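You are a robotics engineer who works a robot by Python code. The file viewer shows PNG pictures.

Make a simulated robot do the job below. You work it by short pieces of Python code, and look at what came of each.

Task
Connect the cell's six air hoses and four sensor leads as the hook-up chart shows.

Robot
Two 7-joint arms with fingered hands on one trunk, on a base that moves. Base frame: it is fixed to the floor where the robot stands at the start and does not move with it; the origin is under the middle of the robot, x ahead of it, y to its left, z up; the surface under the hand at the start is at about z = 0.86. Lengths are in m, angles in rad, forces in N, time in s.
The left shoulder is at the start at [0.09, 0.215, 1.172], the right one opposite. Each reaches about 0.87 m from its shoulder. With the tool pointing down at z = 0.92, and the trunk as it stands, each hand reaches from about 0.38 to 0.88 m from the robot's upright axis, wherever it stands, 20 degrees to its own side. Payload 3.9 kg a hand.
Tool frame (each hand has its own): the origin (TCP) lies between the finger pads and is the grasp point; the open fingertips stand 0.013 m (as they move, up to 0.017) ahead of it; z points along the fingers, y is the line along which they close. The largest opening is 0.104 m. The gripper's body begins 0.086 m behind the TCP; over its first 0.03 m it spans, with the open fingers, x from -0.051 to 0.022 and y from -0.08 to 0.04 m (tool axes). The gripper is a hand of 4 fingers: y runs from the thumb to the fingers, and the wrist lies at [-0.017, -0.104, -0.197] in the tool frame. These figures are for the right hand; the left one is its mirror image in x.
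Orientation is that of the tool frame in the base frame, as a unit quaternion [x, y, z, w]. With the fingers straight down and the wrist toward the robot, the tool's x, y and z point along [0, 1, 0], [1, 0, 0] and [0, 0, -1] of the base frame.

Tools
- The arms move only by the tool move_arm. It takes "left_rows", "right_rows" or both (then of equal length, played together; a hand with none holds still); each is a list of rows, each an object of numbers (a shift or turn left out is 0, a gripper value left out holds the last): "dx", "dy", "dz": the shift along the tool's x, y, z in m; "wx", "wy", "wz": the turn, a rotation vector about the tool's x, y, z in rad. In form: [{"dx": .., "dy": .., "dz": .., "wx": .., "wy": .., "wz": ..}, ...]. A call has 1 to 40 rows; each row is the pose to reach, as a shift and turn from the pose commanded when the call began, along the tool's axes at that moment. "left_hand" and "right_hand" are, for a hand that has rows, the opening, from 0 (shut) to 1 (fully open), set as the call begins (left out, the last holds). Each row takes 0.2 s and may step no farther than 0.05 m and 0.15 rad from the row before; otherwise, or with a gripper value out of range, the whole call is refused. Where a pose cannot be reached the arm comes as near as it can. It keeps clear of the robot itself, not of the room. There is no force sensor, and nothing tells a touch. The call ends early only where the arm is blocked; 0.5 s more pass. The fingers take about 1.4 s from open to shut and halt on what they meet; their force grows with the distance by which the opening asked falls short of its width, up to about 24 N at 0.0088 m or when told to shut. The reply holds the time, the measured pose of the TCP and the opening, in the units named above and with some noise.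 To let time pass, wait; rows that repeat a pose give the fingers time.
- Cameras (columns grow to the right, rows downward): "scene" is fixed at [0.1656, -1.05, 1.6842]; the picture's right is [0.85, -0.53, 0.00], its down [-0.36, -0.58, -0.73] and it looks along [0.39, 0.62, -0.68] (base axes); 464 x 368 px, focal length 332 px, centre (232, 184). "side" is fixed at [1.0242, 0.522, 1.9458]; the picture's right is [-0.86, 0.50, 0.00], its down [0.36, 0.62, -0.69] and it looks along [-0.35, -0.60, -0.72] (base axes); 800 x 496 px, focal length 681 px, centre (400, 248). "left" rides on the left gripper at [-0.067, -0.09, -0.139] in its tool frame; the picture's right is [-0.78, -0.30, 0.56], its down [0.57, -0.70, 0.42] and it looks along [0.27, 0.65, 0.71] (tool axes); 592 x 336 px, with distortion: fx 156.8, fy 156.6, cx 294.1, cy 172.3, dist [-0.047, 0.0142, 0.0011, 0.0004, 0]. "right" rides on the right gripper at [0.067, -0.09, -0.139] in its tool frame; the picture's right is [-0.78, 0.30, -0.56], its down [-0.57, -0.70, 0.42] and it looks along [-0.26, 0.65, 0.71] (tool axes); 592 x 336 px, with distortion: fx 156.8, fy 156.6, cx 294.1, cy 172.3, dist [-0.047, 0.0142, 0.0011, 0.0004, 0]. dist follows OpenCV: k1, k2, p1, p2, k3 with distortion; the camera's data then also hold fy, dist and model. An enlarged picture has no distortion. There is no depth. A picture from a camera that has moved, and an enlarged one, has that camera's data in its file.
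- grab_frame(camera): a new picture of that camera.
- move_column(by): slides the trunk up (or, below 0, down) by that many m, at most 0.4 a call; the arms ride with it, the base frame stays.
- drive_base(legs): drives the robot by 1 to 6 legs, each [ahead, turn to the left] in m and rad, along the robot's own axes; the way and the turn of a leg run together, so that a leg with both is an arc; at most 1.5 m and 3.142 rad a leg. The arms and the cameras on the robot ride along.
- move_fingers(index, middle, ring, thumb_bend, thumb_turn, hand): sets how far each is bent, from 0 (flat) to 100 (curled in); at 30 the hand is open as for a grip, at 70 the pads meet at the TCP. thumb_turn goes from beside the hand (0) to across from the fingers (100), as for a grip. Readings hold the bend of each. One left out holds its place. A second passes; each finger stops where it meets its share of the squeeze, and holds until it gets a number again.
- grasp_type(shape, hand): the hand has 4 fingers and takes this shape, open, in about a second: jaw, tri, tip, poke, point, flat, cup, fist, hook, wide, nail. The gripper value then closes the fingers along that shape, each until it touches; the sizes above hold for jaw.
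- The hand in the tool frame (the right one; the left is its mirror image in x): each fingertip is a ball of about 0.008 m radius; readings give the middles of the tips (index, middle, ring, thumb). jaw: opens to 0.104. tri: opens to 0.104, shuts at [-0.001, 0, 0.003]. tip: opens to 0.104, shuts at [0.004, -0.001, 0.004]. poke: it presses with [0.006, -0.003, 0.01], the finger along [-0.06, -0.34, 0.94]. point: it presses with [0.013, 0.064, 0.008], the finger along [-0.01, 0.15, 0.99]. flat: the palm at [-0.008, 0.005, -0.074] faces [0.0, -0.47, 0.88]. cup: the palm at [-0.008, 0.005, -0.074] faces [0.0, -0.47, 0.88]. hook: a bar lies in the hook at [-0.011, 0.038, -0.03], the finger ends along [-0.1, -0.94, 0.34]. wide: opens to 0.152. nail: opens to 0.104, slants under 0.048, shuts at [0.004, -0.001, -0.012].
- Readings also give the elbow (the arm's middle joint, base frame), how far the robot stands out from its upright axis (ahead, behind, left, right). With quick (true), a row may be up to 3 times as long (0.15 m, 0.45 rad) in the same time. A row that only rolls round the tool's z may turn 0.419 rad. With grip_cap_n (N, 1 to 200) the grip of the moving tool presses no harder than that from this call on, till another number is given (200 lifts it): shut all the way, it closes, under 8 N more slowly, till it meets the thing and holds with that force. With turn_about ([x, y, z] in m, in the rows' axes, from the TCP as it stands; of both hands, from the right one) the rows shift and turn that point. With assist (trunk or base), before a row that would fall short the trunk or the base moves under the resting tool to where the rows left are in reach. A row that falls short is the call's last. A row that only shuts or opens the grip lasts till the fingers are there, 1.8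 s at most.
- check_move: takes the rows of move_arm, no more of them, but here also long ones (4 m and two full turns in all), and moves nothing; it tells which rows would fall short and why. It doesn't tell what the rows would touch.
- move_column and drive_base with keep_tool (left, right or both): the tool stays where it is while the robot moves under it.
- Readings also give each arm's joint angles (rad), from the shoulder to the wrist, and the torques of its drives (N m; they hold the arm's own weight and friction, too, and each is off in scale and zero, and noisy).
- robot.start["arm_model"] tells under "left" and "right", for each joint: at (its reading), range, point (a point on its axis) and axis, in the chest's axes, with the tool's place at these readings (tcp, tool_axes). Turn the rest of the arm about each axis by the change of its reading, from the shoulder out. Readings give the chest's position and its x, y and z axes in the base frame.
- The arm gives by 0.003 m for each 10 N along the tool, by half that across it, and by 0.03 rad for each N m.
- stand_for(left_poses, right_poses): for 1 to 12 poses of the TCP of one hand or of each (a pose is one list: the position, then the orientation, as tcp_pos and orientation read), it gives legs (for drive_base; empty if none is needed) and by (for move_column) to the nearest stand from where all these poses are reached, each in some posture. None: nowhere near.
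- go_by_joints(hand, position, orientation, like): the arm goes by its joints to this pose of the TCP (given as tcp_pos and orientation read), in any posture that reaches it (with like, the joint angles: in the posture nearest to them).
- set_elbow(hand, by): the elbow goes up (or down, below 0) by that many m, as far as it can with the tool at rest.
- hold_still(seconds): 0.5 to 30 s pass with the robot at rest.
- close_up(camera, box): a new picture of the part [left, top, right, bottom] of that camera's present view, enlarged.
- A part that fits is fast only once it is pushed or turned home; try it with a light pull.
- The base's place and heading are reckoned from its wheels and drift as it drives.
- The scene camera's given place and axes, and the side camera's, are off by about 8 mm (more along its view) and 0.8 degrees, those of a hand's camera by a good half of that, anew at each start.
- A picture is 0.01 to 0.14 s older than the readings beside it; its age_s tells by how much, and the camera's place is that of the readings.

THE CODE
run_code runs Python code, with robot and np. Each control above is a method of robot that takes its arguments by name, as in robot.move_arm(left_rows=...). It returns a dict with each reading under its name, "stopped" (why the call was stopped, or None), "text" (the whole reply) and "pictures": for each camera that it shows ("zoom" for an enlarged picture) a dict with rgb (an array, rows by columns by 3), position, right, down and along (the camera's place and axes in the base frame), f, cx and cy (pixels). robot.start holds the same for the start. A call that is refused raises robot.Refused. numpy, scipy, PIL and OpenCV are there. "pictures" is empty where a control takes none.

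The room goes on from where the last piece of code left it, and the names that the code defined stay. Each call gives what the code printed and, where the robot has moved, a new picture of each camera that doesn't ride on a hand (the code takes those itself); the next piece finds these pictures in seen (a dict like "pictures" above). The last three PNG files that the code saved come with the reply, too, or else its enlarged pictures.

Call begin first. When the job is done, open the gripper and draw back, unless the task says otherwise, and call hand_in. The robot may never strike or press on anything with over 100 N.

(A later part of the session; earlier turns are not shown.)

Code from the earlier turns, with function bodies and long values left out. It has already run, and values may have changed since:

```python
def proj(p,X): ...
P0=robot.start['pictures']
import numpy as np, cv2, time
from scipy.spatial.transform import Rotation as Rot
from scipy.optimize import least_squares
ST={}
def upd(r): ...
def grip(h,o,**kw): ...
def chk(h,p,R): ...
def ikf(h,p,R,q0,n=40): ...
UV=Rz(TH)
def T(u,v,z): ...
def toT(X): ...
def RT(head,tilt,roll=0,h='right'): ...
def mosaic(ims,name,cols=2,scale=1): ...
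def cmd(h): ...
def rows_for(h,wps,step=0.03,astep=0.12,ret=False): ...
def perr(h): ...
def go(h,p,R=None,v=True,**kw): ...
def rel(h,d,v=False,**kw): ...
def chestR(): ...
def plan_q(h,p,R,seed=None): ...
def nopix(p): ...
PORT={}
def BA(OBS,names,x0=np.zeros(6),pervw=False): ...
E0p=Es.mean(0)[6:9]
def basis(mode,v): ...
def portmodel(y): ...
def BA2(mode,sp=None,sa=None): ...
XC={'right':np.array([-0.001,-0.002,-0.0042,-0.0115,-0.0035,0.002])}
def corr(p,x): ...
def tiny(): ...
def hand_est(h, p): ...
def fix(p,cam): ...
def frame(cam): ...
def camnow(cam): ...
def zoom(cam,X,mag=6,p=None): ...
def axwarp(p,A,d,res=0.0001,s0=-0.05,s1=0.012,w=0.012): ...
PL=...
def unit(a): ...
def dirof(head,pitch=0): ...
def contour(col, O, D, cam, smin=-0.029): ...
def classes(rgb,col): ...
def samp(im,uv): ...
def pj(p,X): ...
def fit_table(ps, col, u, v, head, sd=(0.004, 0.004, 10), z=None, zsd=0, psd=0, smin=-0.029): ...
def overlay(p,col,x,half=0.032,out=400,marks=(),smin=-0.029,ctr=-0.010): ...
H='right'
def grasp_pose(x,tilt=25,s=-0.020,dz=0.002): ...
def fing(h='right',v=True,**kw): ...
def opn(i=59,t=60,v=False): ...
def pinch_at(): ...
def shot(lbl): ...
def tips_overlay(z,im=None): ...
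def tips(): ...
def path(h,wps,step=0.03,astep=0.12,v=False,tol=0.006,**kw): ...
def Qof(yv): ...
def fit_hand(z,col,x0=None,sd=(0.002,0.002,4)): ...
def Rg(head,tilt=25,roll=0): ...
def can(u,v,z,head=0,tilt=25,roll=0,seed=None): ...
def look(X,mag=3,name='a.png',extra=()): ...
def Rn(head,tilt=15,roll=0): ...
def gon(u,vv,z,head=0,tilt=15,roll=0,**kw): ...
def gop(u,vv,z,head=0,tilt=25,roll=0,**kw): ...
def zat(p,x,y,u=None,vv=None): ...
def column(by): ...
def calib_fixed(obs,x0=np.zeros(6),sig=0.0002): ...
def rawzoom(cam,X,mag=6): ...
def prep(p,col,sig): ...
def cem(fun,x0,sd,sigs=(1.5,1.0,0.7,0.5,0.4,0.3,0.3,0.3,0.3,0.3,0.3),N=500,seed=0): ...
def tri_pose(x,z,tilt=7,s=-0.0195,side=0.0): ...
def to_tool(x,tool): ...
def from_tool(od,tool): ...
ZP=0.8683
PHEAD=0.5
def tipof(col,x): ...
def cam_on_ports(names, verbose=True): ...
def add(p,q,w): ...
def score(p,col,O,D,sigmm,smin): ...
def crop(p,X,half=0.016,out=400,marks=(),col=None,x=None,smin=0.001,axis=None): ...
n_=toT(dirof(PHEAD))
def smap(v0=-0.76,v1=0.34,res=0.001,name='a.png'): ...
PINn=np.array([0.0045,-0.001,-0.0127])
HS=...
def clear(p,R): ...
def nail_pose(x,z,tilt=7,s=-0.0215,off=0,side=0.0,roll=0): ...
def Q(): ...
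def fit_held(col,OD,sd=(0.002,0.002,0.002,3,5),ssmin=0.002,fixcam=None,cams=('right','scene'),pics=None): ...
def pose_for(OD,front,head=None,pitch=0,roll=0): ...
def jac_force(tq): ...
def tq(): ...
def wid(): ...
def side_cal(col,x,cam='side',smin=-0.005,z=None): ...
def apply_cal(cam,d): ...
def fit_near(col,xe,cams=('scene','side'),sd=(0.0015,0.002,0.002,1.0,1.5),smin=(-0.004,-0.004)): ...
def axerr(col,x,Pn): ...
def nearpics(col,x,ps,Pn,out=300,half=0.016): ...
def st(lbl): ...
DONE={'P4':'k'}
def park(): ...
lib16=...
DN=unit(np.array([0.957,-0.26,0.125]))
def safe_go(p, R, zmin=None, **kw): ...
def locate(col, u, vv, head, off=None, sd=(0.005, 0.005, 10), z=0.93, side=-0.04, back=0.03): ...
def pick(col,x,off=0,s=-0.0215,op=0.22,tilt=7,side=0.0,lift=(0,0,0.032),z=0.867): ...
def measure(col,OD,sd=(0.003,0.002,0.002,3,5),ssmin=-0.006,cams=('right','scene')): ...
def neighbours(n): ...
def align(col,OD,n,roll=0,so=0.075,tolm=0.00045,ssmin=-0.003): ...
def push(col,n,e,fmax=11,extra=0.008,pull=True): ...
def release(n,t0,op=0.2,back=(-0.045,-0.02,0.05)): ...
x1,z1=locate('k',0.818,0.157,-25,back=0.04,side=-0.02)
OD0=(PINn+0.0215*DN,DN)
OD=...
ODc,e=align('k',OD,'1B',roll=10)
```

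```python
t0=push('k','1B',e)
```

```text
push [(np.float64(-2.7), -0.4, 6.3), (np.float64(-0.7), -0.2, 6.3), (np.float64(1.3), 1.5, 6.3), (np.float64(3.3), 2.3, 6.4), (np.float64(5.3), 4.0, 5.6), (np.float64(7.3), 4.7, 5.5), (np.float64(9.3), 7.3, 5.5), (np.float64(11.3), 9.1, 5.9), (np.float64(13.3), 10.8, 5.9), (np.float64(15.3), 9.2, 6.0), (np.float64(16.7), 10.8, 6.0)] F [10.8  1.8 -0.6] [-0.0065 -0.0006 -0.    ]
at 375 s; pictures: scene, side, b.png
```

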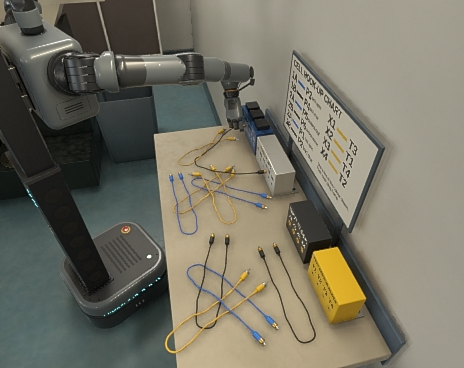

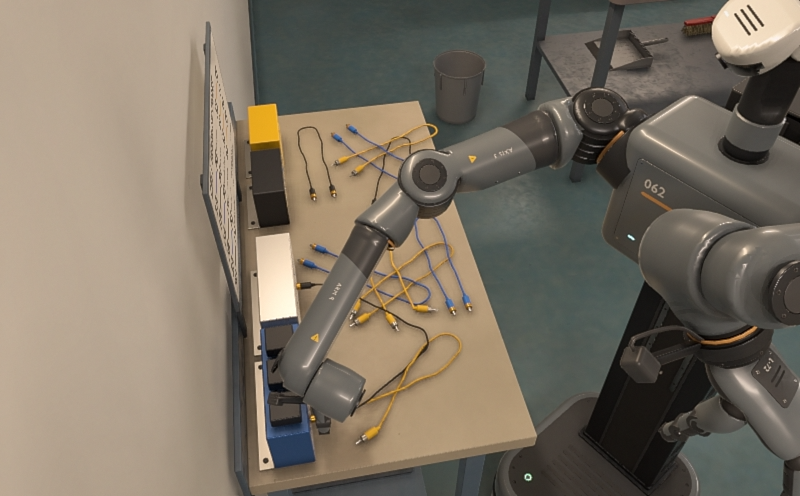

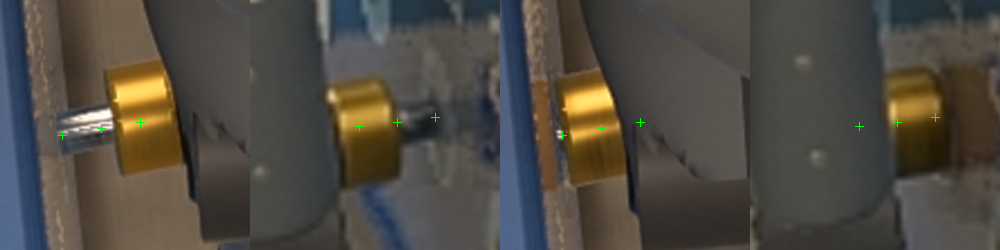

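```python
Pn=PORT['1B'];mk=[UV@(Pn-s*n_) for s in (0,0.005,0.01)];ims=[crop(zoom('side',UV@Pn),UV@(Pn-0.004*n_),0.010,300,marks=mk)]
for k in range(2):
    rel(H,0.002*n_,tol=0.016);print(np.round(jac_force(tq()-t0),1),wid());ims.append(crop(zoom('side',UV@Pn),UV@(Pn-0.004*n_),0.010,300,marks=mk))
mosaic(ims,'a.png',cols=3)
rel(H,-0.004*n_,tol=0.016)
release('1B',t0);DONE['1B']='k'
```

```text
[12.6  1.4 -1.9] 0.0061
[13.9  2.3 -0.4] 0.006
pull [3.2, 1.7, -0.1, -2.4]
at 383 s; pictures: scene, side, a.png, c.png
```

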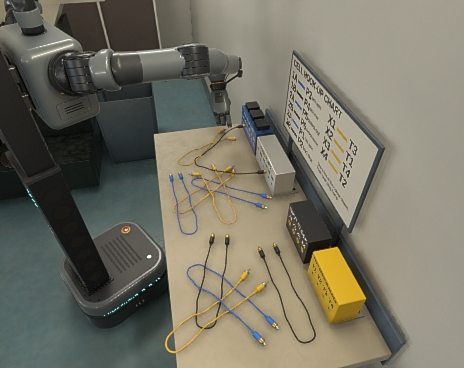

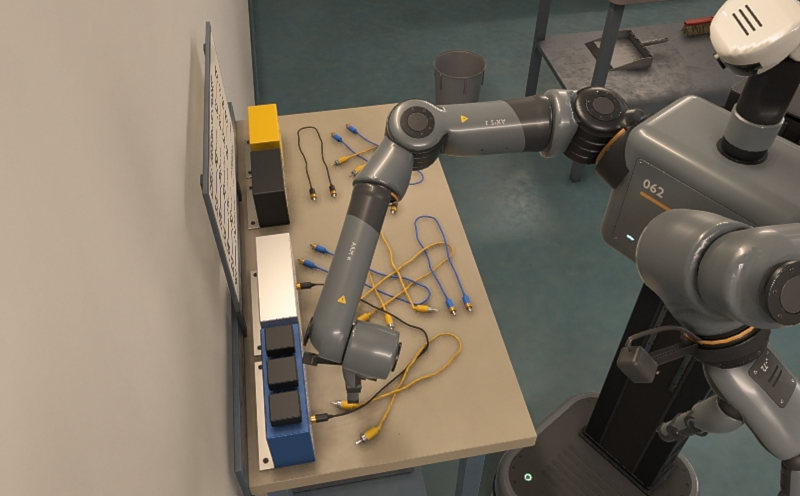

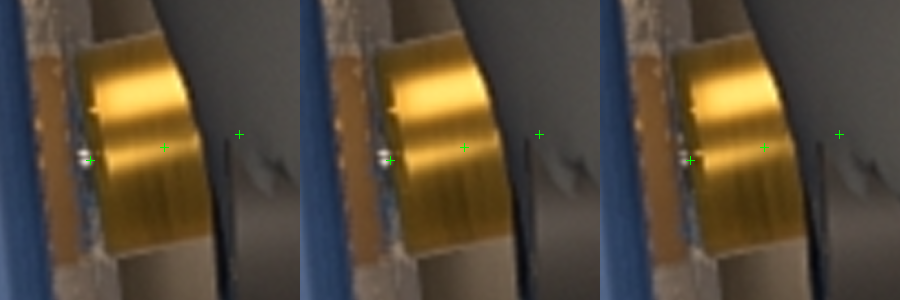

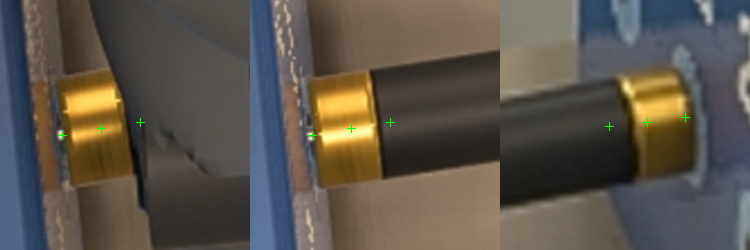

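```python
lib17=r'''
def clear_plugs(p,R,w=0.018):
    S=HS.copy();dy=(0.024-w)/2
    for i,f in ((0,1),(1,1),(2,0.7),(3,0.4),(5,-1),(6,-1),(7,-0.8),(8,-0.6)): S[i,1]-=f*dy
    S=np.r_[S,[(S[0]+S[1])/2,(S[1]+S[2])/2,(S[5]+S[6])/2,(S[6]+S[7])/2,[.009,.018-dy,-.004,.002],[.001,-.02+dy,-.005,.002]]]
    c=(p+S[:,:3]@R.T)@UV;best=(9,0,'')
    for n in DONE:
        a=PORT[n];t=np.clip(a[0]-c[:,0],0,0.026);d=np.linalg.norm(c-(a-np.outer(t,[1,0,0])),axis=1)-0.00685-S[:,3]
        if d.min()<best[0]: best=(round(float(d.min()),4),int(d.argmin()),n)
    return best
'''
open('lib17.py','w').write(lib17);exec(lib17)
OD0=(np.array([0.0245,-0.0075,-0.009]),unit(np.array([0.955,-0.25,0.15])))
for n,ros in (('P5',(10,15,20,25,30)),('P3',(-15,-20,-25,-30))):
    for ro in ros: print(n,ro,clear_plugs(*pose_for(OD0,PORT[n],roll=ro)),clear(*pose_for(OD0,PORT[n],roll=ro)),plan_q(H,*pose_for(OD0,PORT[n],roll=ro))[1:3])
x1,z1=locate('b',0.813,-0.172,-35,back=0.04,side=-0.02)
for off in (0,5,10,15,20): print(off,clear(*nail_pose(x1,0.867,off=off,s=-0.021)),clear(*nail_pose(x1,0.867,off=off,s=-0.021,tilt=11)),clear_plugs(*nail_pose(x1,0.88,off=off,s=-0.021),w=0.024))
mosaic([z1,overlay(z1,'b',x1,out=336)],'a.png')
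```

```text
P5 10 (-0.0055, 6, 'P4') (0.0041, 9) (np.float64(6.497413668604471e-16), np.float64(0.7317450018787435))
P5 15 (-0.0028, 22, 'P4') (0.0042, 9) (np.float64(2.5438405243138006e-16), np.float64(0.7960774516067697))
P5 20 (-0.0006, 22, 'P4') (0.0044, 9) (np.float64(3.554447978966673e-16), np.float64(0.8594669970722009))
P5 25 (0.0016, 22, 'P4') (0.0048, 9) (np.float64(2.5438405243138006e-16), np.float64(0.9198015270353184))
P5 30 (0.0039, 22, 'P4') (0.005, 8) (np.float64(3.040470972244059e-16), np.float64(0.9270915095624455))
P3 -15 (-0.0054, 1, 'P4') (0.0033, 10) (np.float64(3.4300321928915983e-15), np.float64(0.38217606546717886))
P3 -20 (-0.0025, 1, 'P4') (0.0033, 10) (np.float64(6.706978494453653e-15), np.float64(0.33468425920968947))
P3 -25 (0.0004, 1, 'P4') (0.0033, 10) (np.float64(1.279420647485693e-14), np.float64(0.2883335015234947))
P3 -30 (0.0027, 20, 'P4') (-0.0078, 17) (np.float64(2.5432650667253785e-14), np.float64(0.2425537220778442))
located [  0.8173  -0.1723   0.8683 -36.5502  -0.    ] 0.94 [ 1.28  1.63 -1.9   1.51 -1.74  1.42 -0.32]
0 (-0.0213, 12) (-0.0193, 12) (0.0355, 8, 'P4')
5 (-0.0182, 12) (-0.0147, 12) (0.0331, 8, 'P4')
10 (-0.0141, 12) (-0.0098, 12) (0.0309, 8, 'P4')
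15 (-0.0097, 12) (-0.0047, 12) (0.029, 8, 'P4')
20 (-0.0049, 12) (0.0006, 12) (0.0274, 8, 'P4')
at 387 s; pictures: scene, side, a.png
```

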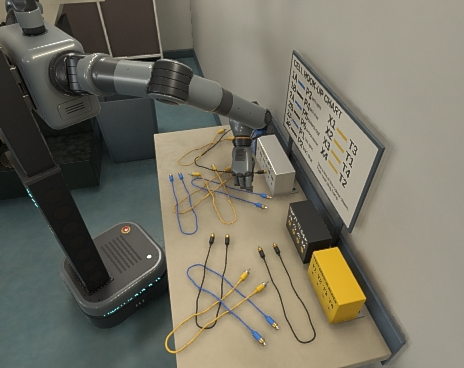

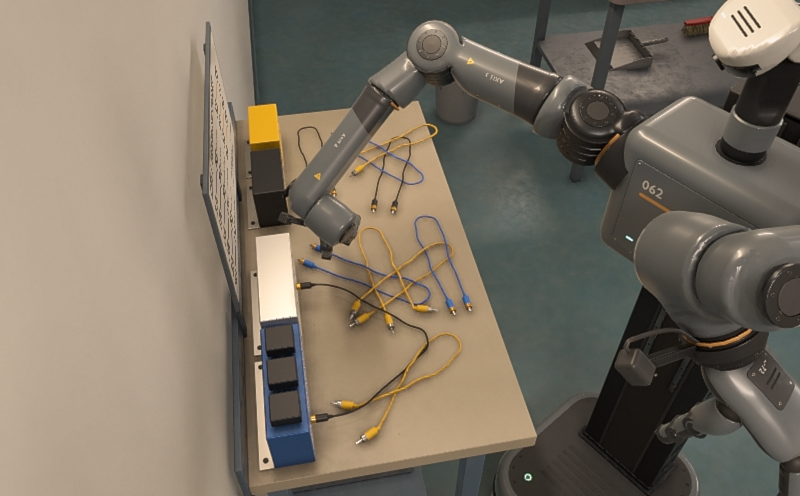

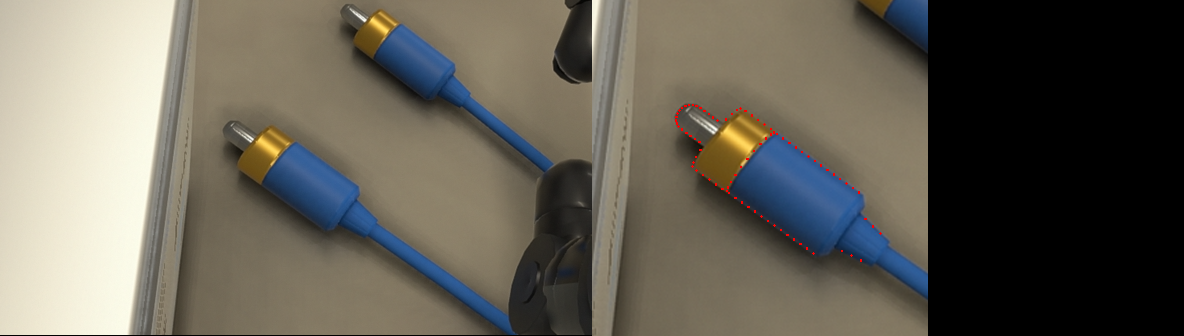

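```python
HS[:17,1]+=0.0009;HS[:17,2]-=0.0024
print(clear(*nail_pose(x1,0.867,off=24,s=-0.02,tilt=11)))
OD=pick('b',x1,off=24,tilt=11,s=-0.02,op=0.25,lift=(-0.012,0,0.032))
if OD is not None:
    rel(H,[-0.035,0.0,0.008],step=0.012)
    OD,ims=measure('b',OD,ssmin=-0.010);mosaic(ims,'b.png')
    for ro in (20,25): print(ro,clear_plugs(*pose_for(OD,PORT['P5'],roll=ro)))
    ODc,e=align('b',OD,'P5',roll=25)
```

```text
(0.0052, 12)
pick: Fz -2.9 ez 0.0006 widths 0.0164 0.0095 0.0072
held [  0.7742  -0.164    0.9056 -13.4538  -0.0593] 0.86 (array([ 0.0236, -0.0066, -0.0079]), array([ 0.9624, -0.1927,  0.1915])) 0.0071
20 (0.0024, 22, 'P4')
25 (0.0046, 22, 'P4')
clear (0.0083, 6)
ports ['P6', 'P5'] shift [0.0001 0.0012 0.0003] [-0.0001 -0.0004  0.0001] res 0.03
standoff [ 0.7561 -0.1079  0.8996 -0.4015 -3.2996] 0.8 (array([ 0.0246, -0.0059, -0.007 ]), array([ 0.9587, -0.1591,  0.2357])) 0.0071 [ 1.2   1.83 -1.92  1.68 -1.55  0.93 -0.68]
side shift [-1.7892 -0.5653  0.5568] 0.91
near [1.1048 1.4153] [0.57, 0.82] [-5.5115  2.1509  0.7127]
near [1.5633 2.2289] [0.58, 0.83] [-5.8118 -0.3805  0.4755]
near [1.7213 2.6859] [0.57, 0.83] [-5.2529 -0.1372 -0.6361]
near [2.0951 2.933 ] [0.57, 0.83] [-5.177  -0.2885 -0.203 ]
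at 403 s; pictures: scene, side, b.png, a.png
```

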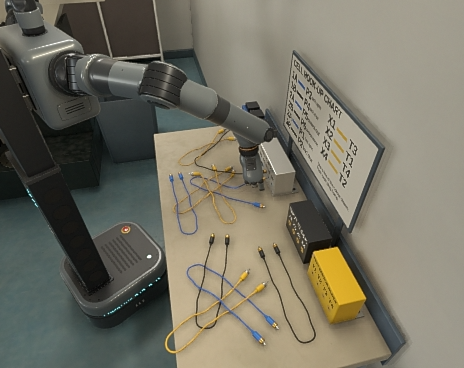

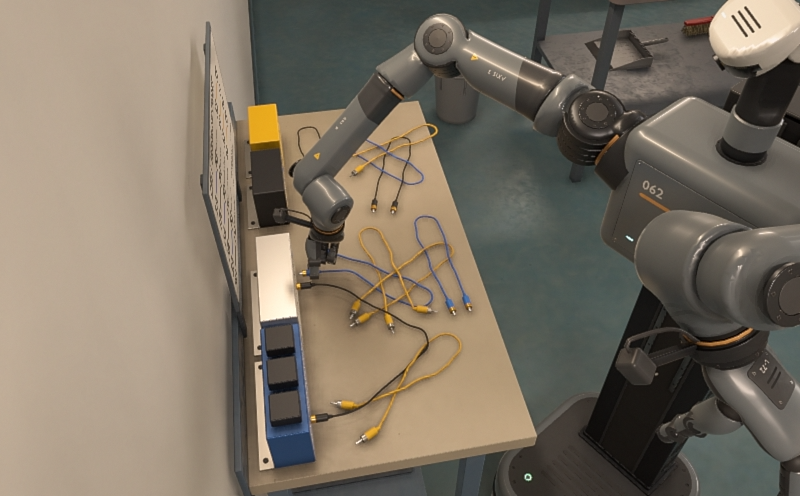

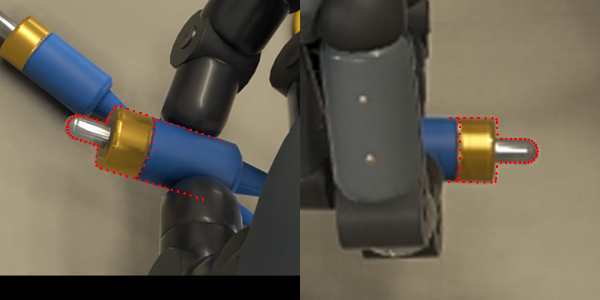

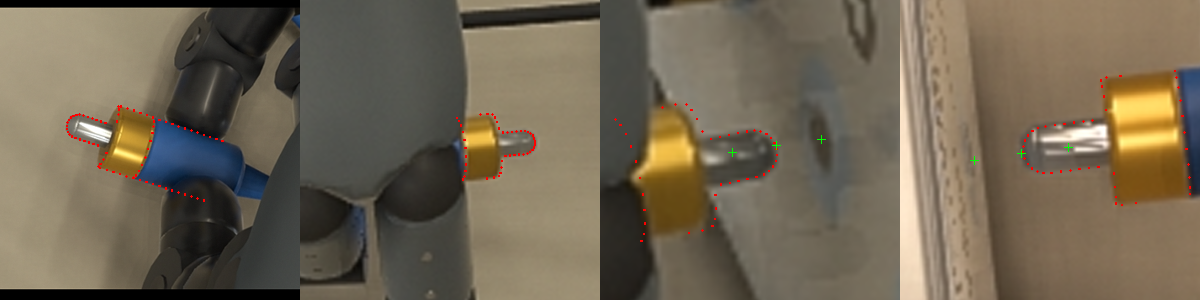

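```python
lib18=r'''
SEAT={}
def seated_obs(n,cam='side',smin=-0.02):
    x=np.r_[PORT[n]-0.0003*toT(dirof(PHEAD)),PHEAD,0];d,sc,z=side_cal(DONE[n],x,cam,smin)
    raw={k:z[k] for k in ('f','cx','cy')};raw.update({k:P0[cam][k] for k in ('position','right','down','along')})
    return (raw,x[:3],proj(z,UV@x[:3]+d)[0]),d,sc,z,x
def calib_fixed(obs,x0=np.zeros(6),sig=0.0002):
    def f(x):
        r=[(proj(corr(p,x),UV@X)[0]-uv)/p['f']*np.linalg.norm(UV@X-p['position'])/sig for p,X,uv in obs]
        return np.r_[np.ravel(r),x[:3]/[0.008,0.008,0.012],x[3:]/0.012]
    s=least_squares(f,x0);return s.x,s.fun[:-6].reshape(-1,2)*sig*1e3
def side_from_seated(names):
    for n in names:
        o,d,sc,z,x=seated_obs(n);print(n,'side shift',toT(d)*1e3,round(sc,2))
        if sc>0.7: SEAT[n]=o
    XC['side'],r=calib_fixed(list(SEAT.values()),XC['side'],0.0001);print('side res',np.round(r.ravel(),2))
'''
open('lib18.py','w').write(lib18);exec(lib18)
side_from_seated(['P4','1B'])
for n in ('P4','1B'):
    o,d,sc,z,x=seated_obs(n,'scene',-0.008);print(n,'scene shift',toT(d)*1e3,sc)
Pn=PORT['P5']
x,sc,ps=fit_near('b',from_tool(ODc,cmd(H)),sd=(0.0015,0.002,0.002,2,2),smin=(-0.003,-0.008));e=axerr('b',x,Pn);print(x,sc,e*1e3)
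mosaic(nearpics('b',x,ps,Pn),'a.png')
```

```text
P4 side shift [1.0375 0.034  0.0152] 0.81
1B side shift [ 1.9271  0.5633 -0.2505] 0.8
side res [-0.  0.  0. -0.]
P4 scene shift [ 0.3302 -0.1432 -0.023 ] 0.7282157748574256
1B scene shift [  3.5722  -7.9076 -10.1939] 0.26767853435982547
[ 0.8161 -0.107   0.9004  3.4692  3.246 ] [0.57, 0.84] [-5.7768 -0.1867 -0.1599]
at 403 s; pictures: a.png
```

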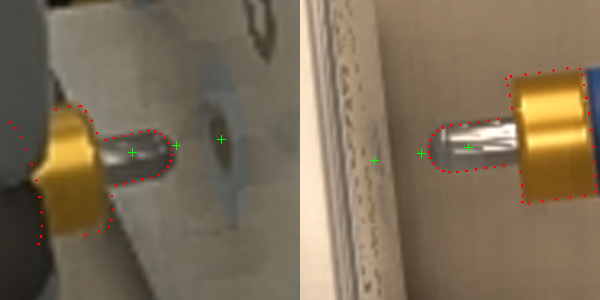

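```python
lib19=r'''
def servo(col,ODc,n,roll,tolm=0.00045,smin=(-0.003,-0.008),cams=('scene','side'),gap=0.004):
    Pn=PORT[n];nn=toT(dirof(PHEAD));lp=PL['sen' if col=='y' else 'air']['lp']
    for it in range(6):
        x,sc,ps=fit_near(col,from_tool(ODc,cmd(H)),cams=cams,sd=(0.0015,0.002,0.002,2,2),smin=smin);e=axerr(col,x,Pn);print('near',np.round(x[3:],1),sc,np.round(e*1e3,2))
        ang=np.hypot(x[3]-PHEAD,x[4])
        if (np.hypot(*e[1:])<tolm and (ang<2.2 or it>=2)) or it==5: ODc=to_tool(x,cmd(H));break
        if ang>=2.2 and it<2:
            tip=tipof(col,x);x[3]=PHEAD+0.75*(x[3]-PHEAD);x[4]*=0.75;x[:3]=tip-lp*toT(dirof(x[3],x[4]))
            ODc=to_tool(x,cmd(H));go(H,*pose_for(ODc,Pn-(lp+gap)*nn,roll=roll),step=0.004,v=False)
        else:
            ODc=to_tool(x,cmd(H));rel(H,[0,-0.8*e[1],-0.8*e[2]])
    return ODc,e,nearpics(col,x,ps,Pn)
def align(col,OD,n,roll=0,so=0.075,ssmin=-0.003,smin=(-0.003,-0.008)):
    Pn=PORT[n];nn=toT(dirof(PHEAD));lp=PL['sen' if col=='y' else 'air']['lp'];ims=[]
    print('clear',clear(*pose_for(OD,Pn,roll=roll)),clear_plugs(*pose_for(OD,Pn,roll=roll)))
    p,R=pose_for(OD,Pn-so*nn,roll=roll);go(H,p+[0,0,0.015],R,step=0.02,v=False);go(H,p,R,step=0.006,v=False)
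    x,sc,ps=fit_held(col,OD,sd=(0.002,0.0015,0.0015,1.5,2),ssmin=ssmin,cams=('right','scene','side'));OD=to_tool(x,ps[0]['tool']);print('standoff',x,round(sc,2),OD,wid(),Q())
    ims+=[overlay(p,col,x,out=300,smin=p['smin']) for p in ps[:2]]
    ODc=to_tool(x,cmd(H))
    path(H,[pose_for(ODc,Pn-0.035*nn,roll=roll)],step=0.01);go(H,*pose_for(ODc,Pn-(lp+0.004)*nn,roll=roll),step=0.005,v=False)
    ODc,e,i2=servo(col,ODc,n,roll,smin=smin);mosaic(ims+i2,'a.png',cols=4)
    return ODc,e
def push(col,n,e,fmax=13.5,extra=0.010):
    Pn=PORT[n];nn=toT(dirof(PHEAD));lp=PL['sen' if col=='y' else 'air']['lp'];t0=tq();mk=[UV@(Pn-s*nn) for s in (0,0.005,0.01)];ims=[]
    def pic(c='side'): ims.append(crop(zoom(c,UV@Pn),UV@(Pn-0.008*nn),0.016,250,marks=mk))
    gap=-e[0];trav=0;log=[];total=gap+lp+extra;shown=False
    while trav<total-1e-6:
        st=min(0.002,total-trav);rel(H,st*nn,tol=0.016);trav+=st;F=jac_force(tq()-t0);log.append('%.0f:%.1f'%((trav-gap)*1e3,F[0]))
        if not shown and trav-gap>0.004: pic();pic('scene');shown=True
        if wid()<0.003 or F[0]>fmax: break
    print('push',' '.join(log),'F',np.round(F,1),perr(H)[0],wid());pic();pic('scene');mosaic(ims,'b.png',cols=4)
    return t0
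def release(n,t0,op=0.19,back=(-0.045,-0.02,0.025)):
    Pn=PORT[n];nn=toT(dirof(PHEAD));mk=[UV@(Pn-s*nn) for s in (0,0.005,0.01)];ims=[];log=[]
    def pic(c='side'): ims.append(crop(zoom(c,UV@Pn),UV@(Pn-0.008*nn),0.016,250,marks=mk))
    rel(H,-0.007*nn,step=0.0025,tol=0.016)
    for k in range(7):
        F=jac_force(tq()-t0)[0];log.append(round(float(F),1))
        if F<-1.3: break
        rel(H,-0.0015*nn,tol=0.015)
    pic();rel(H,0.003*nn,tol=0.015)
    grip(H,op);p,R=cmd(H)
    up=-toT(R[:,2]);rel(H,up*0.006-0.002*nn,step=0.004,tol=0.01);rel(H,up*0.02-0.006*nn,step=0.008,tol=0.01);rel(H,back)
    pic();pic('scene');print('pull',log);mosaic(ims,'c.png',cols=4)
'''
open('lib19.py','w').write(lib19);exec(lib19)
ODc,e,ims=servo('b',ODc,'P5',25);mosaic(ims,'a.png')
if np.hypot(*e[1:])<0.0006: t0=push('b','P5',e)
```

```text
near [3.5 3.2] [0.57, 0.84] [-5.78 -0.18 -0.14]
near [0.2 1. ] [0.55, 0.79] [-2.82  0.29  0.09]
push -1:0.4 1:0.8 3:1.8 5:2.6 7:4.8 9:6.5 11:8.6 13:9.9 15:7.9 17:9.5 19:11.6 F [11.6 -0.   0.8] [-0.0078 -0.0026  0.0003] 0.0063
at 409 s; pictures: scene, side, a.png, b.png
```

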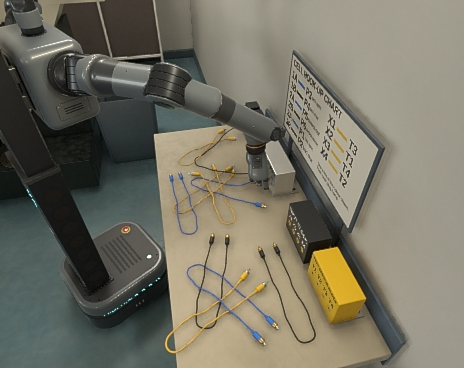

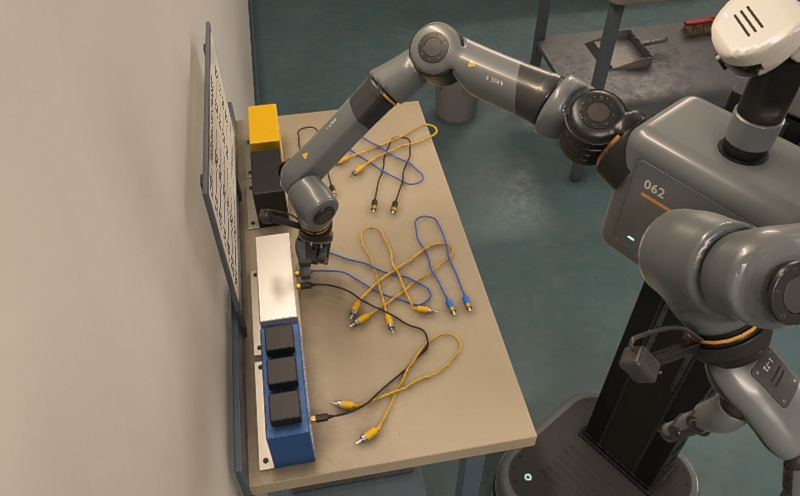

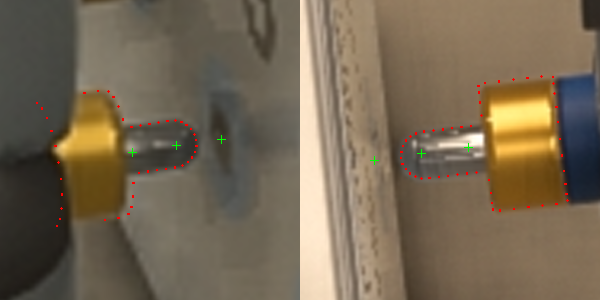

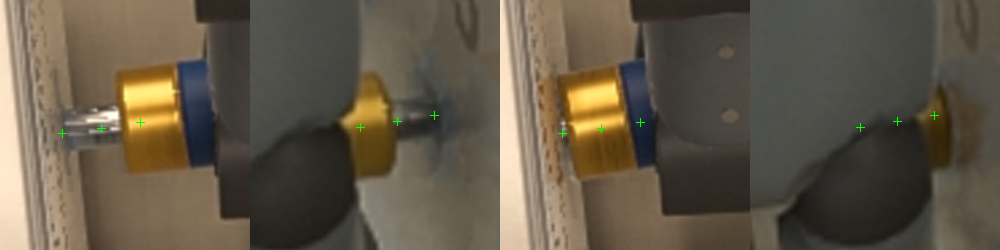

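```python
release('P5',t0);DONE['P5']='b'
z=zoom('side',UV@PORT['P5']);mosaic([crop(z,UV@(PORT['P5']+[-0.01,0.017,0]),0.03,500)],'a.png')
```

```text
pull [3.6, 1.7, 0.0, -1.9]
at 417 s; pictures: scene, side, c.png, a.png
```

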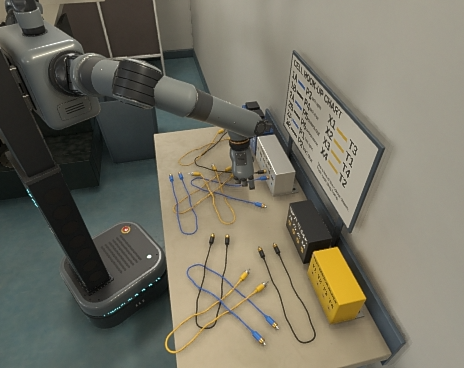

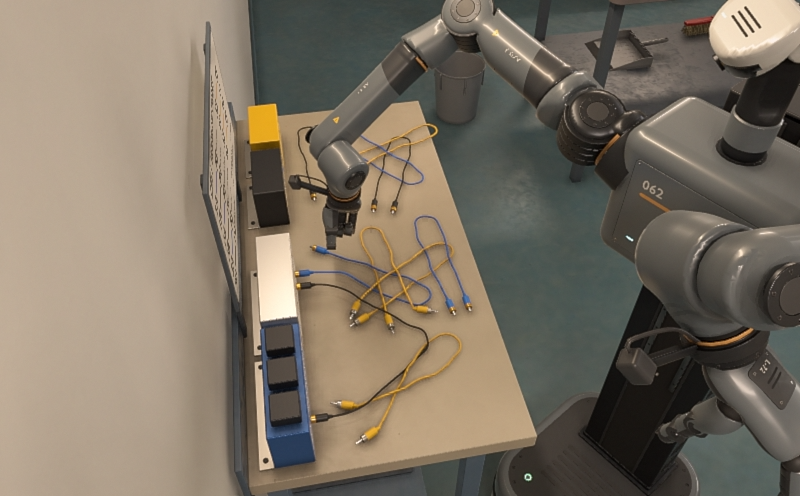

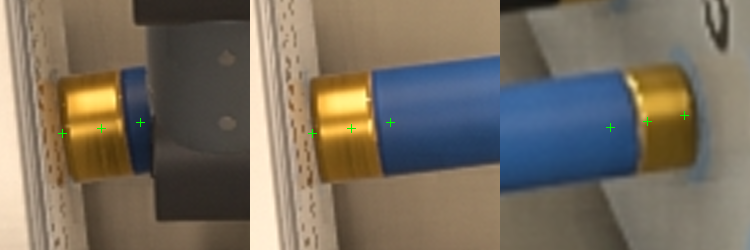

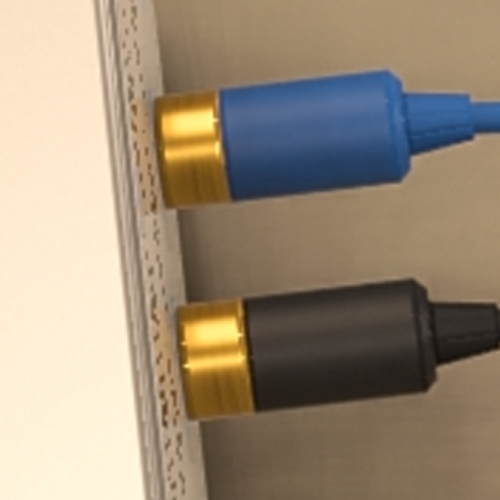

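```python
side_from_seated(['P5'])
x1,z1=locate('b',0.787,-0.21,-38,back=0.02,side=-0.03)
for off in (0,5,10,15,20): print(off,clear(*nail_pose(x1,0.867,off=off,s=-0.021,tilt=9)),clear_plugs(*nail_pose(x1,0.88,off=off,s=-0.021),w=0.024))
off=next(o for o in (0,5,10,15,20) if clear(*nail_pose(x1,0.867,off=o,s=-0.021,tilt=9))[0]>0.006)
OD=pick('b',x1,off=off,tilt=9,s=-0.021,lift=(-0.012,0,0.032))
if OD is not None:
    rel(H,[-0.015,0.0,0.008],step=0.012)
    OD,ims=measure('b',OD,ssmin=-0.010);mosaic([overlay(z1,'b',x1,out=300)]+ims,'b.png',cols=3)
    path(H,[pose_for(OD,[0.755,-0.17,0.96],-25),pose_for(OD,[0.745,0.0,0.97],0),pose_for(OD,[0.745,0.10,0.96],10)],step=0.015);print(wid())
    look(T(0.66,0.0,0.88),3)
```

```text
P5 side shift [ 0.116  -0.1576  0.1479] 0.8
side res [-0.07 -0.09  0.01  0.01  0.06  0.08]
located [  0.7869  -0.2077   0.8683 -33.1575   0.    ] 0.99 [ 1.23  1.63 -1.95  1.32 -1.5   1.47 -0.21]
0 (0.0134, 12) (0.0378, 8, 'P5')
5 (0.0183, 12) (0.0362, 8, 'P5')
10 (0.0232, 12) (0.0352, 8, 'P5')
15 (0.0283, 12) (0.0347, 8, 'P5')
20 (0.0333, 12) (0.0349, 8, 'P5')
pick: Fz -2.8 ez 0.0018 widths 0.0124 0.0083 0.0061
held [  0.7628  -0.2011   0.9068 -19.6951  -0.8505] 0.83 (array([ 0.0222, -0.012 , -0.0093]), array([ 0.8888, -0.43  ,  0.1584])) 0.0061
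0.0057
at 434 s; pictures: scene, side, b.png, a.png
```

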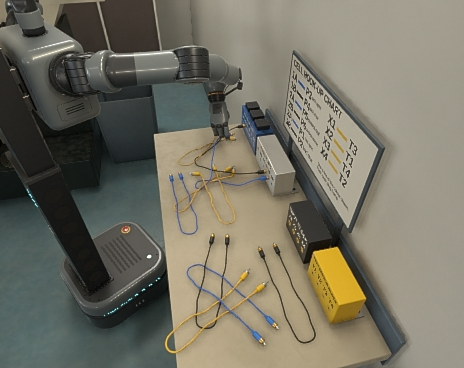

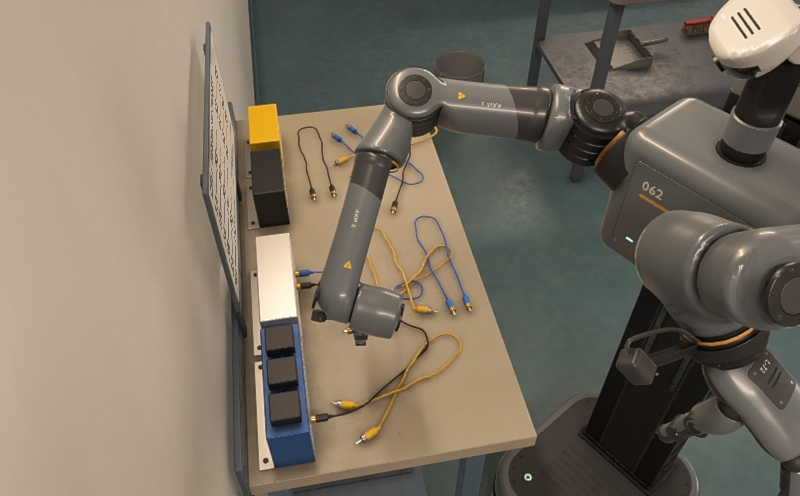

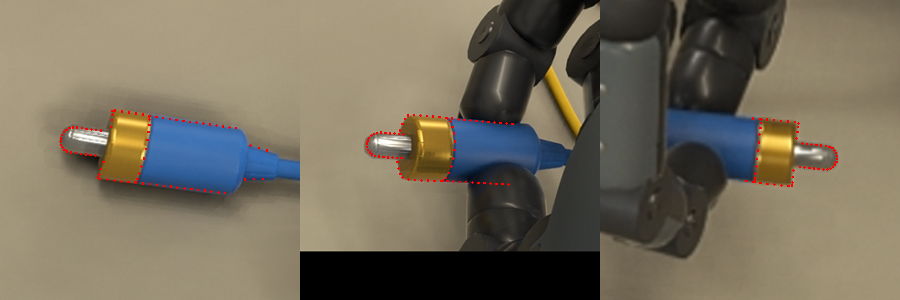

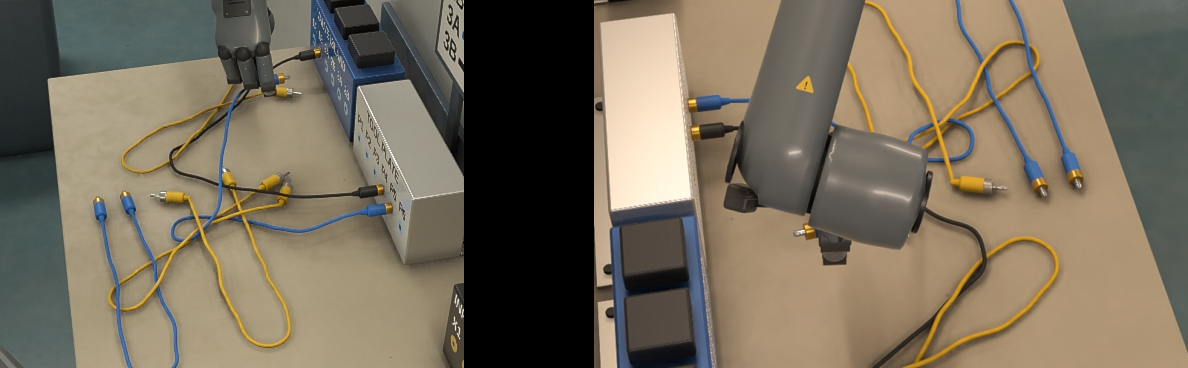

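```python
path(H,[pose_for(OD,[0.75,0.17,0.945],5)],step=0.012);print(wid())
OD,ims=measure('b',OD,ssmin=-0.010,sd=(0.003,0.003,0.003,6,5),cams=('right','scene'))
for ro in (20,25,30): print(ro,clear(*pose_for(OD,PORT['2A'],roll=ro)),clear_plugs(*pose_for(OD,PORT['2A'],roll=ro)))
mosaic(ims+[zoom('scene',T(0.63,-0.02,0.87),4.5)],'a.png',cols=3)
```

```text
0.0057
held [ 0.7513  0.1666  0.9435 -0.3006  0.4436] 0.87 (array([ 0.024 , -0.01  , -0.0083]), array([ 0.9255, -0.3454,  0.1556])) 0.0057
20 (0.002, 8) (0.0027, 22, '1B')
25 (0.002, 8) (0.0049, 22, '1B')
30 (0.002, 8) (0.0071, 22, '1B')
at 436 s; pictures: scene, side, a.png
```

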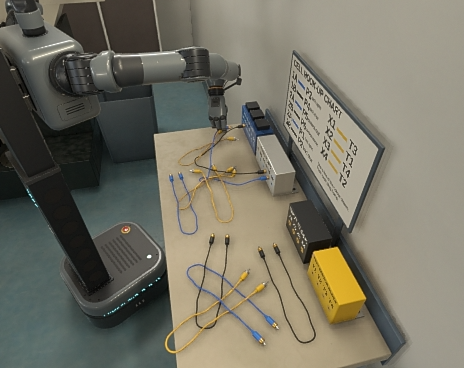

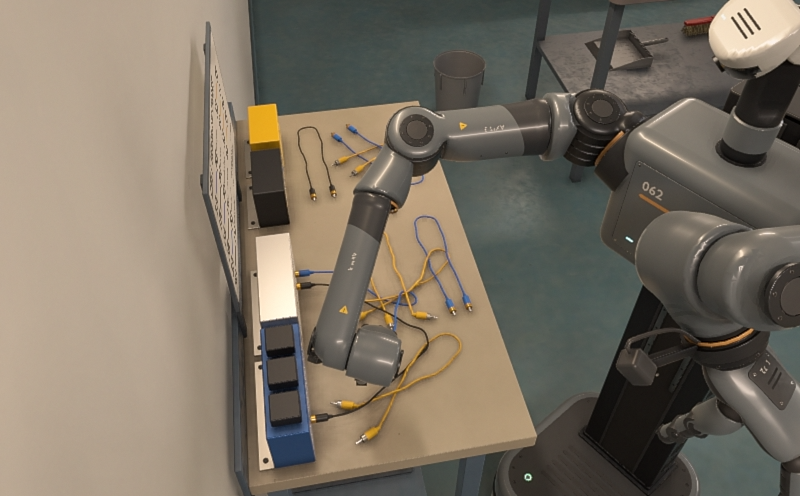

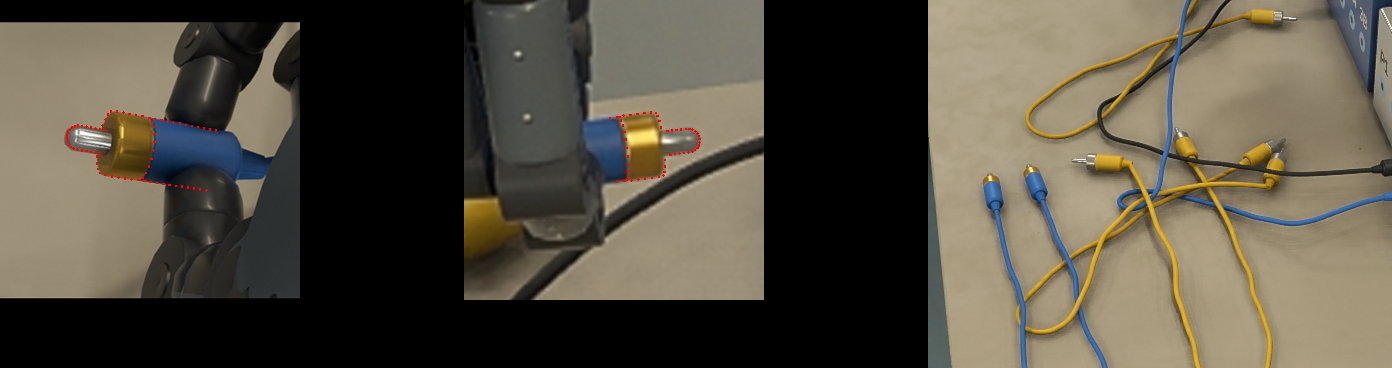

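```python
ODc,e=align('b',OD,'2A',roll=25,so=0.06)
if np.hypot(*e[1:])<0.0006 and clear(*pose_for(ODc,PORT['2A'],roll=25))[0]>-0.001: t0=push('b','2A',e)
```

```text
clear (0.002, 8) (0.0049, 22, '1B')
standoff [0.7675 0.1951 0.8999 0.0778 0.3689] 0.77 (array([ 0.0239, -0.0097, -0.0077]), array([ 0.9279, -0.3418,  0.1488])) 0.0056 [ 1.27  1.09 -1.64  1.36 -1.49  1.31 -0.15]
near [-0.7 -0.6] [0.8, 0.56] [-3.2  -0.64 -0.71]
near [-1.2 -0.9] [0.79, 0.56] [-3.2  -0.54 -0.17]
near [-0.4 -0.9] [0.81, 0.57] [-3.6   0.4  -0.57]
near [-1.4 -0.9] [0.79, 0.57] [-3.6   0.51  0.24]
near [-1.3 -0.9] [0.81, 0.57] [-3.56  0.26  0.18]
push -2:-0.0 0:0.5 2:2.3 4:4.0 6:3.2 8:4.8 10:6.8 12:7.9 14:7.2 16:8.0 18:10.9 19:10.7 F [10.7 -0.2  2.6] [-0.0066  0.     -0.0011] 0.0051
at 451 s; pictures: scene, side, a.png, b.png
```

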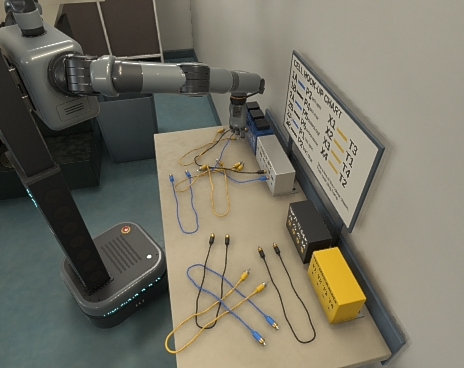

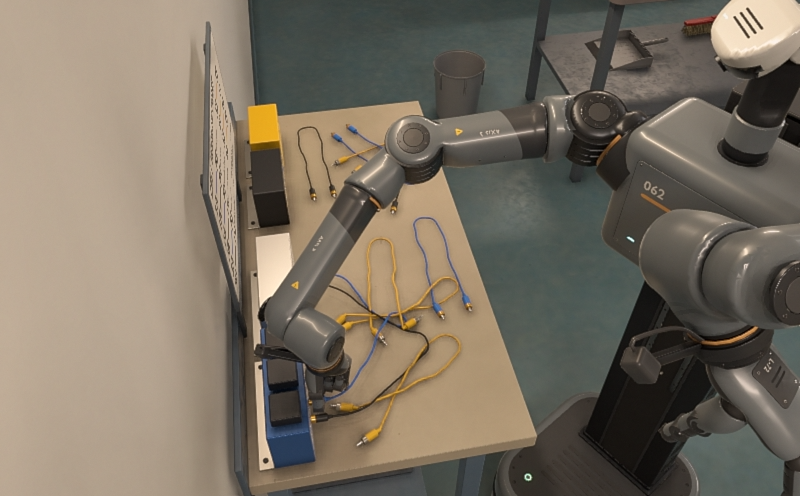

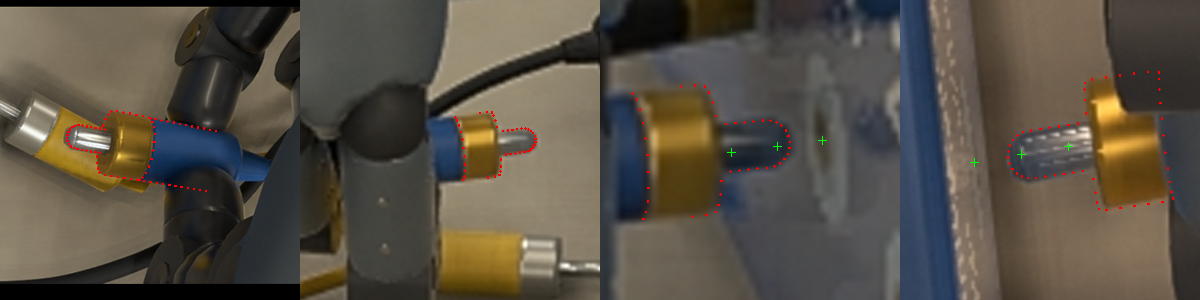

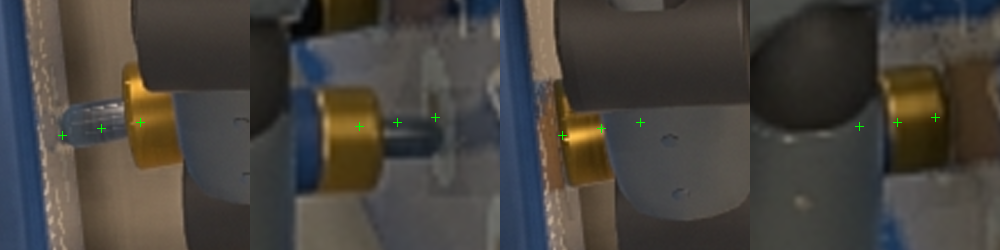

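```python
release('2A',t0);DONE['2A']='b'
side_from_seated(['2A'])
park();smap(res=0.0009)
```

```text
pull [2.9, 1.6, -1.7]
2A side shift [ 0.4195 -0.2341  0.1615] 0.82
side res [-0.1  -0.11 -0.22 -0.1   0.06  0.09  0.26  0.12]
[ 1.43  2.   -1.61  2.02 -1.88  1.71 -0.59]
at 464 s; pictures: scene, side, c.png, a.png
```

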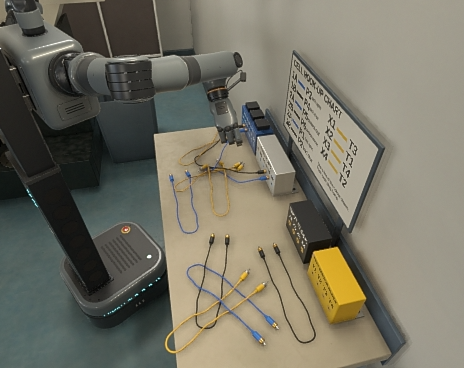

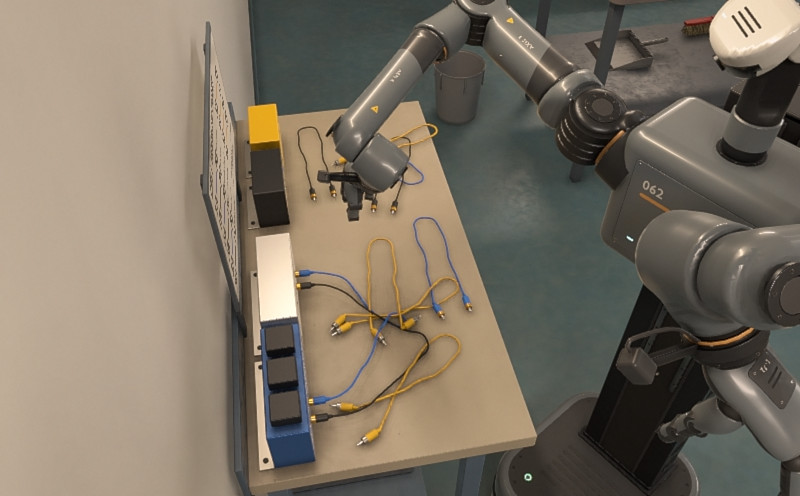

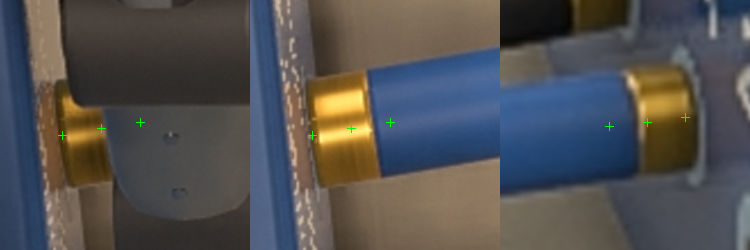

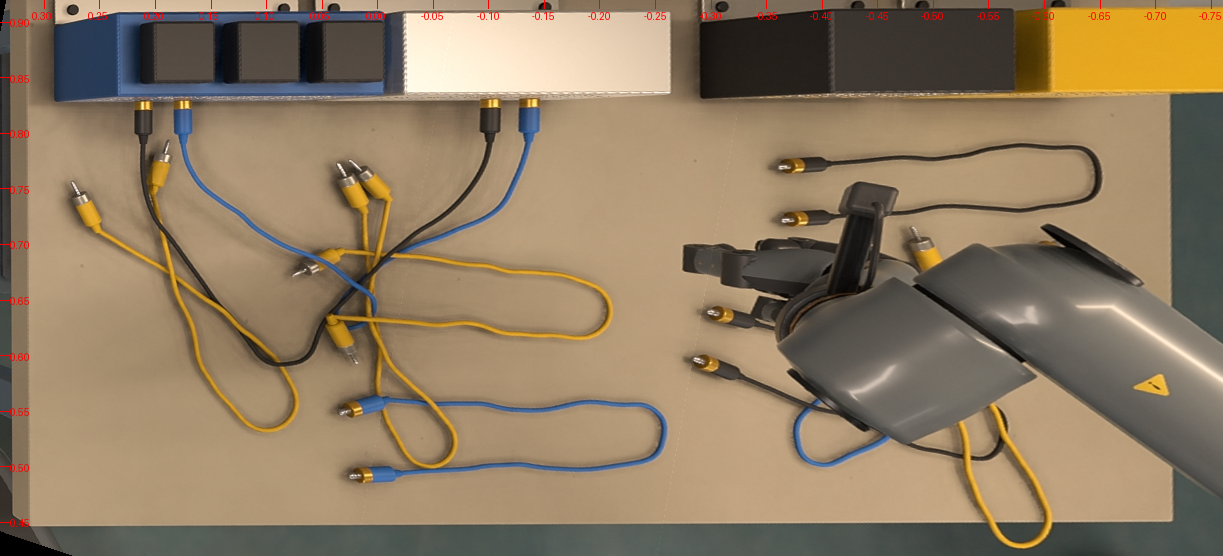

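```python
def follow(wps,h='right'):
    # model run of the joints along a path
    _,ps=rows_for(h,wps,0.04,0.15,True);q=np.array(ST[h+'_joint angles']);C=chestR();c=np.array(ST['chest position']);mm=9;ee=0
    for p,R in ps:
        q,e,m,_=ikf(h,C.T@(p-c),C.T@R,q,n=12);mm=min(mm,m);ee=max(ee,e)
    return np.round(q,2),round(float(ee),4),round(float(mm),2)
xk=np.array([0.722,-0.367,ZP,90,0])
a=nail_pose(xk,0.95,off=12);b=nail_pose(xk,0.867,off=12)
print(follow([a,b]));print(chk(H,*a))
```

```text
(array([ 2.67,  2.57, -2.49,  0.77, -1.33,  0.89, -3.  ]), 0.3185, 0.0)
every row is in reach
right fingertips at the last pose, as now bent (base frame): [[0.564, -0.614, 0.948], [0.537, -0.63, 0.981], [0.527, -0.647, 0.986], [0.528, -0.609, 0.95]]
at 464 s; pictures: scene, side
```

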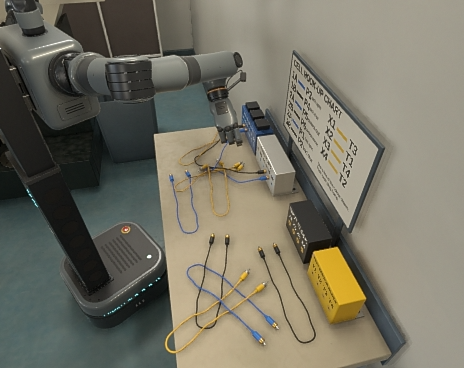

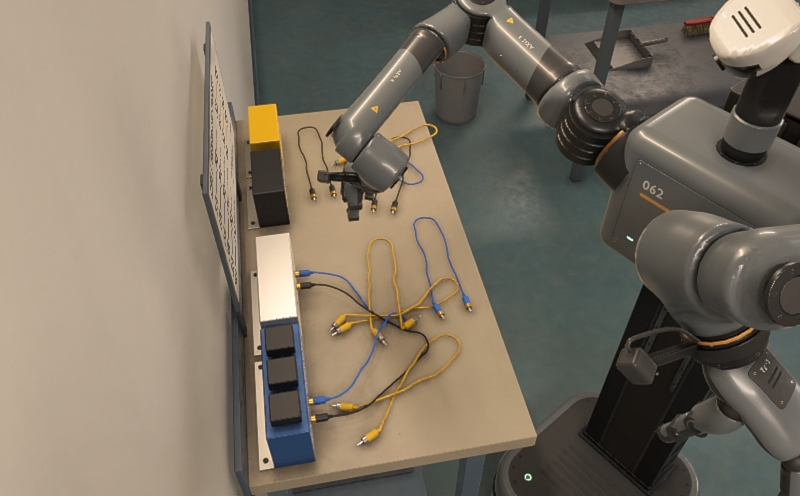

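```python
go(H,T(0.71,-0.18,0.96),RT(30,12))
x1,z1=locate('k',0.722,-0.367,90,off=12,back=0.02,side=-0.01)
print(chk(H,*nail_pose(x1,0.867,off=12)))
mosaic([z1,overlay(z1,'k',x1,out=336)],'a.png')
```

```text
right at [ 0.7114 -0.1796  0.9606] err [0.0014 0.0004 0.0006] [-0.0023  0.0037  0.0026] q [ 1.24  2.2  -1.85  2.06 -2.24  0.96 -1.  ]
located [ 0.7244 -0.3706  0.8683 93.8059 -0.    ] 0.88 [-0.18  1.81 -0.99  0.91 -2.77 -0.74 -1.18]
every row is in reach
right fingertips at the last pose, as now bent (base frame): [[0.567, -0.617, 0.865], [0.541, -0.635, 0.898], [0.531, -0.653, 0.903], [0.53, -0.615, 0.866]]
at 471 s; pictures: scene, side, a.png
```

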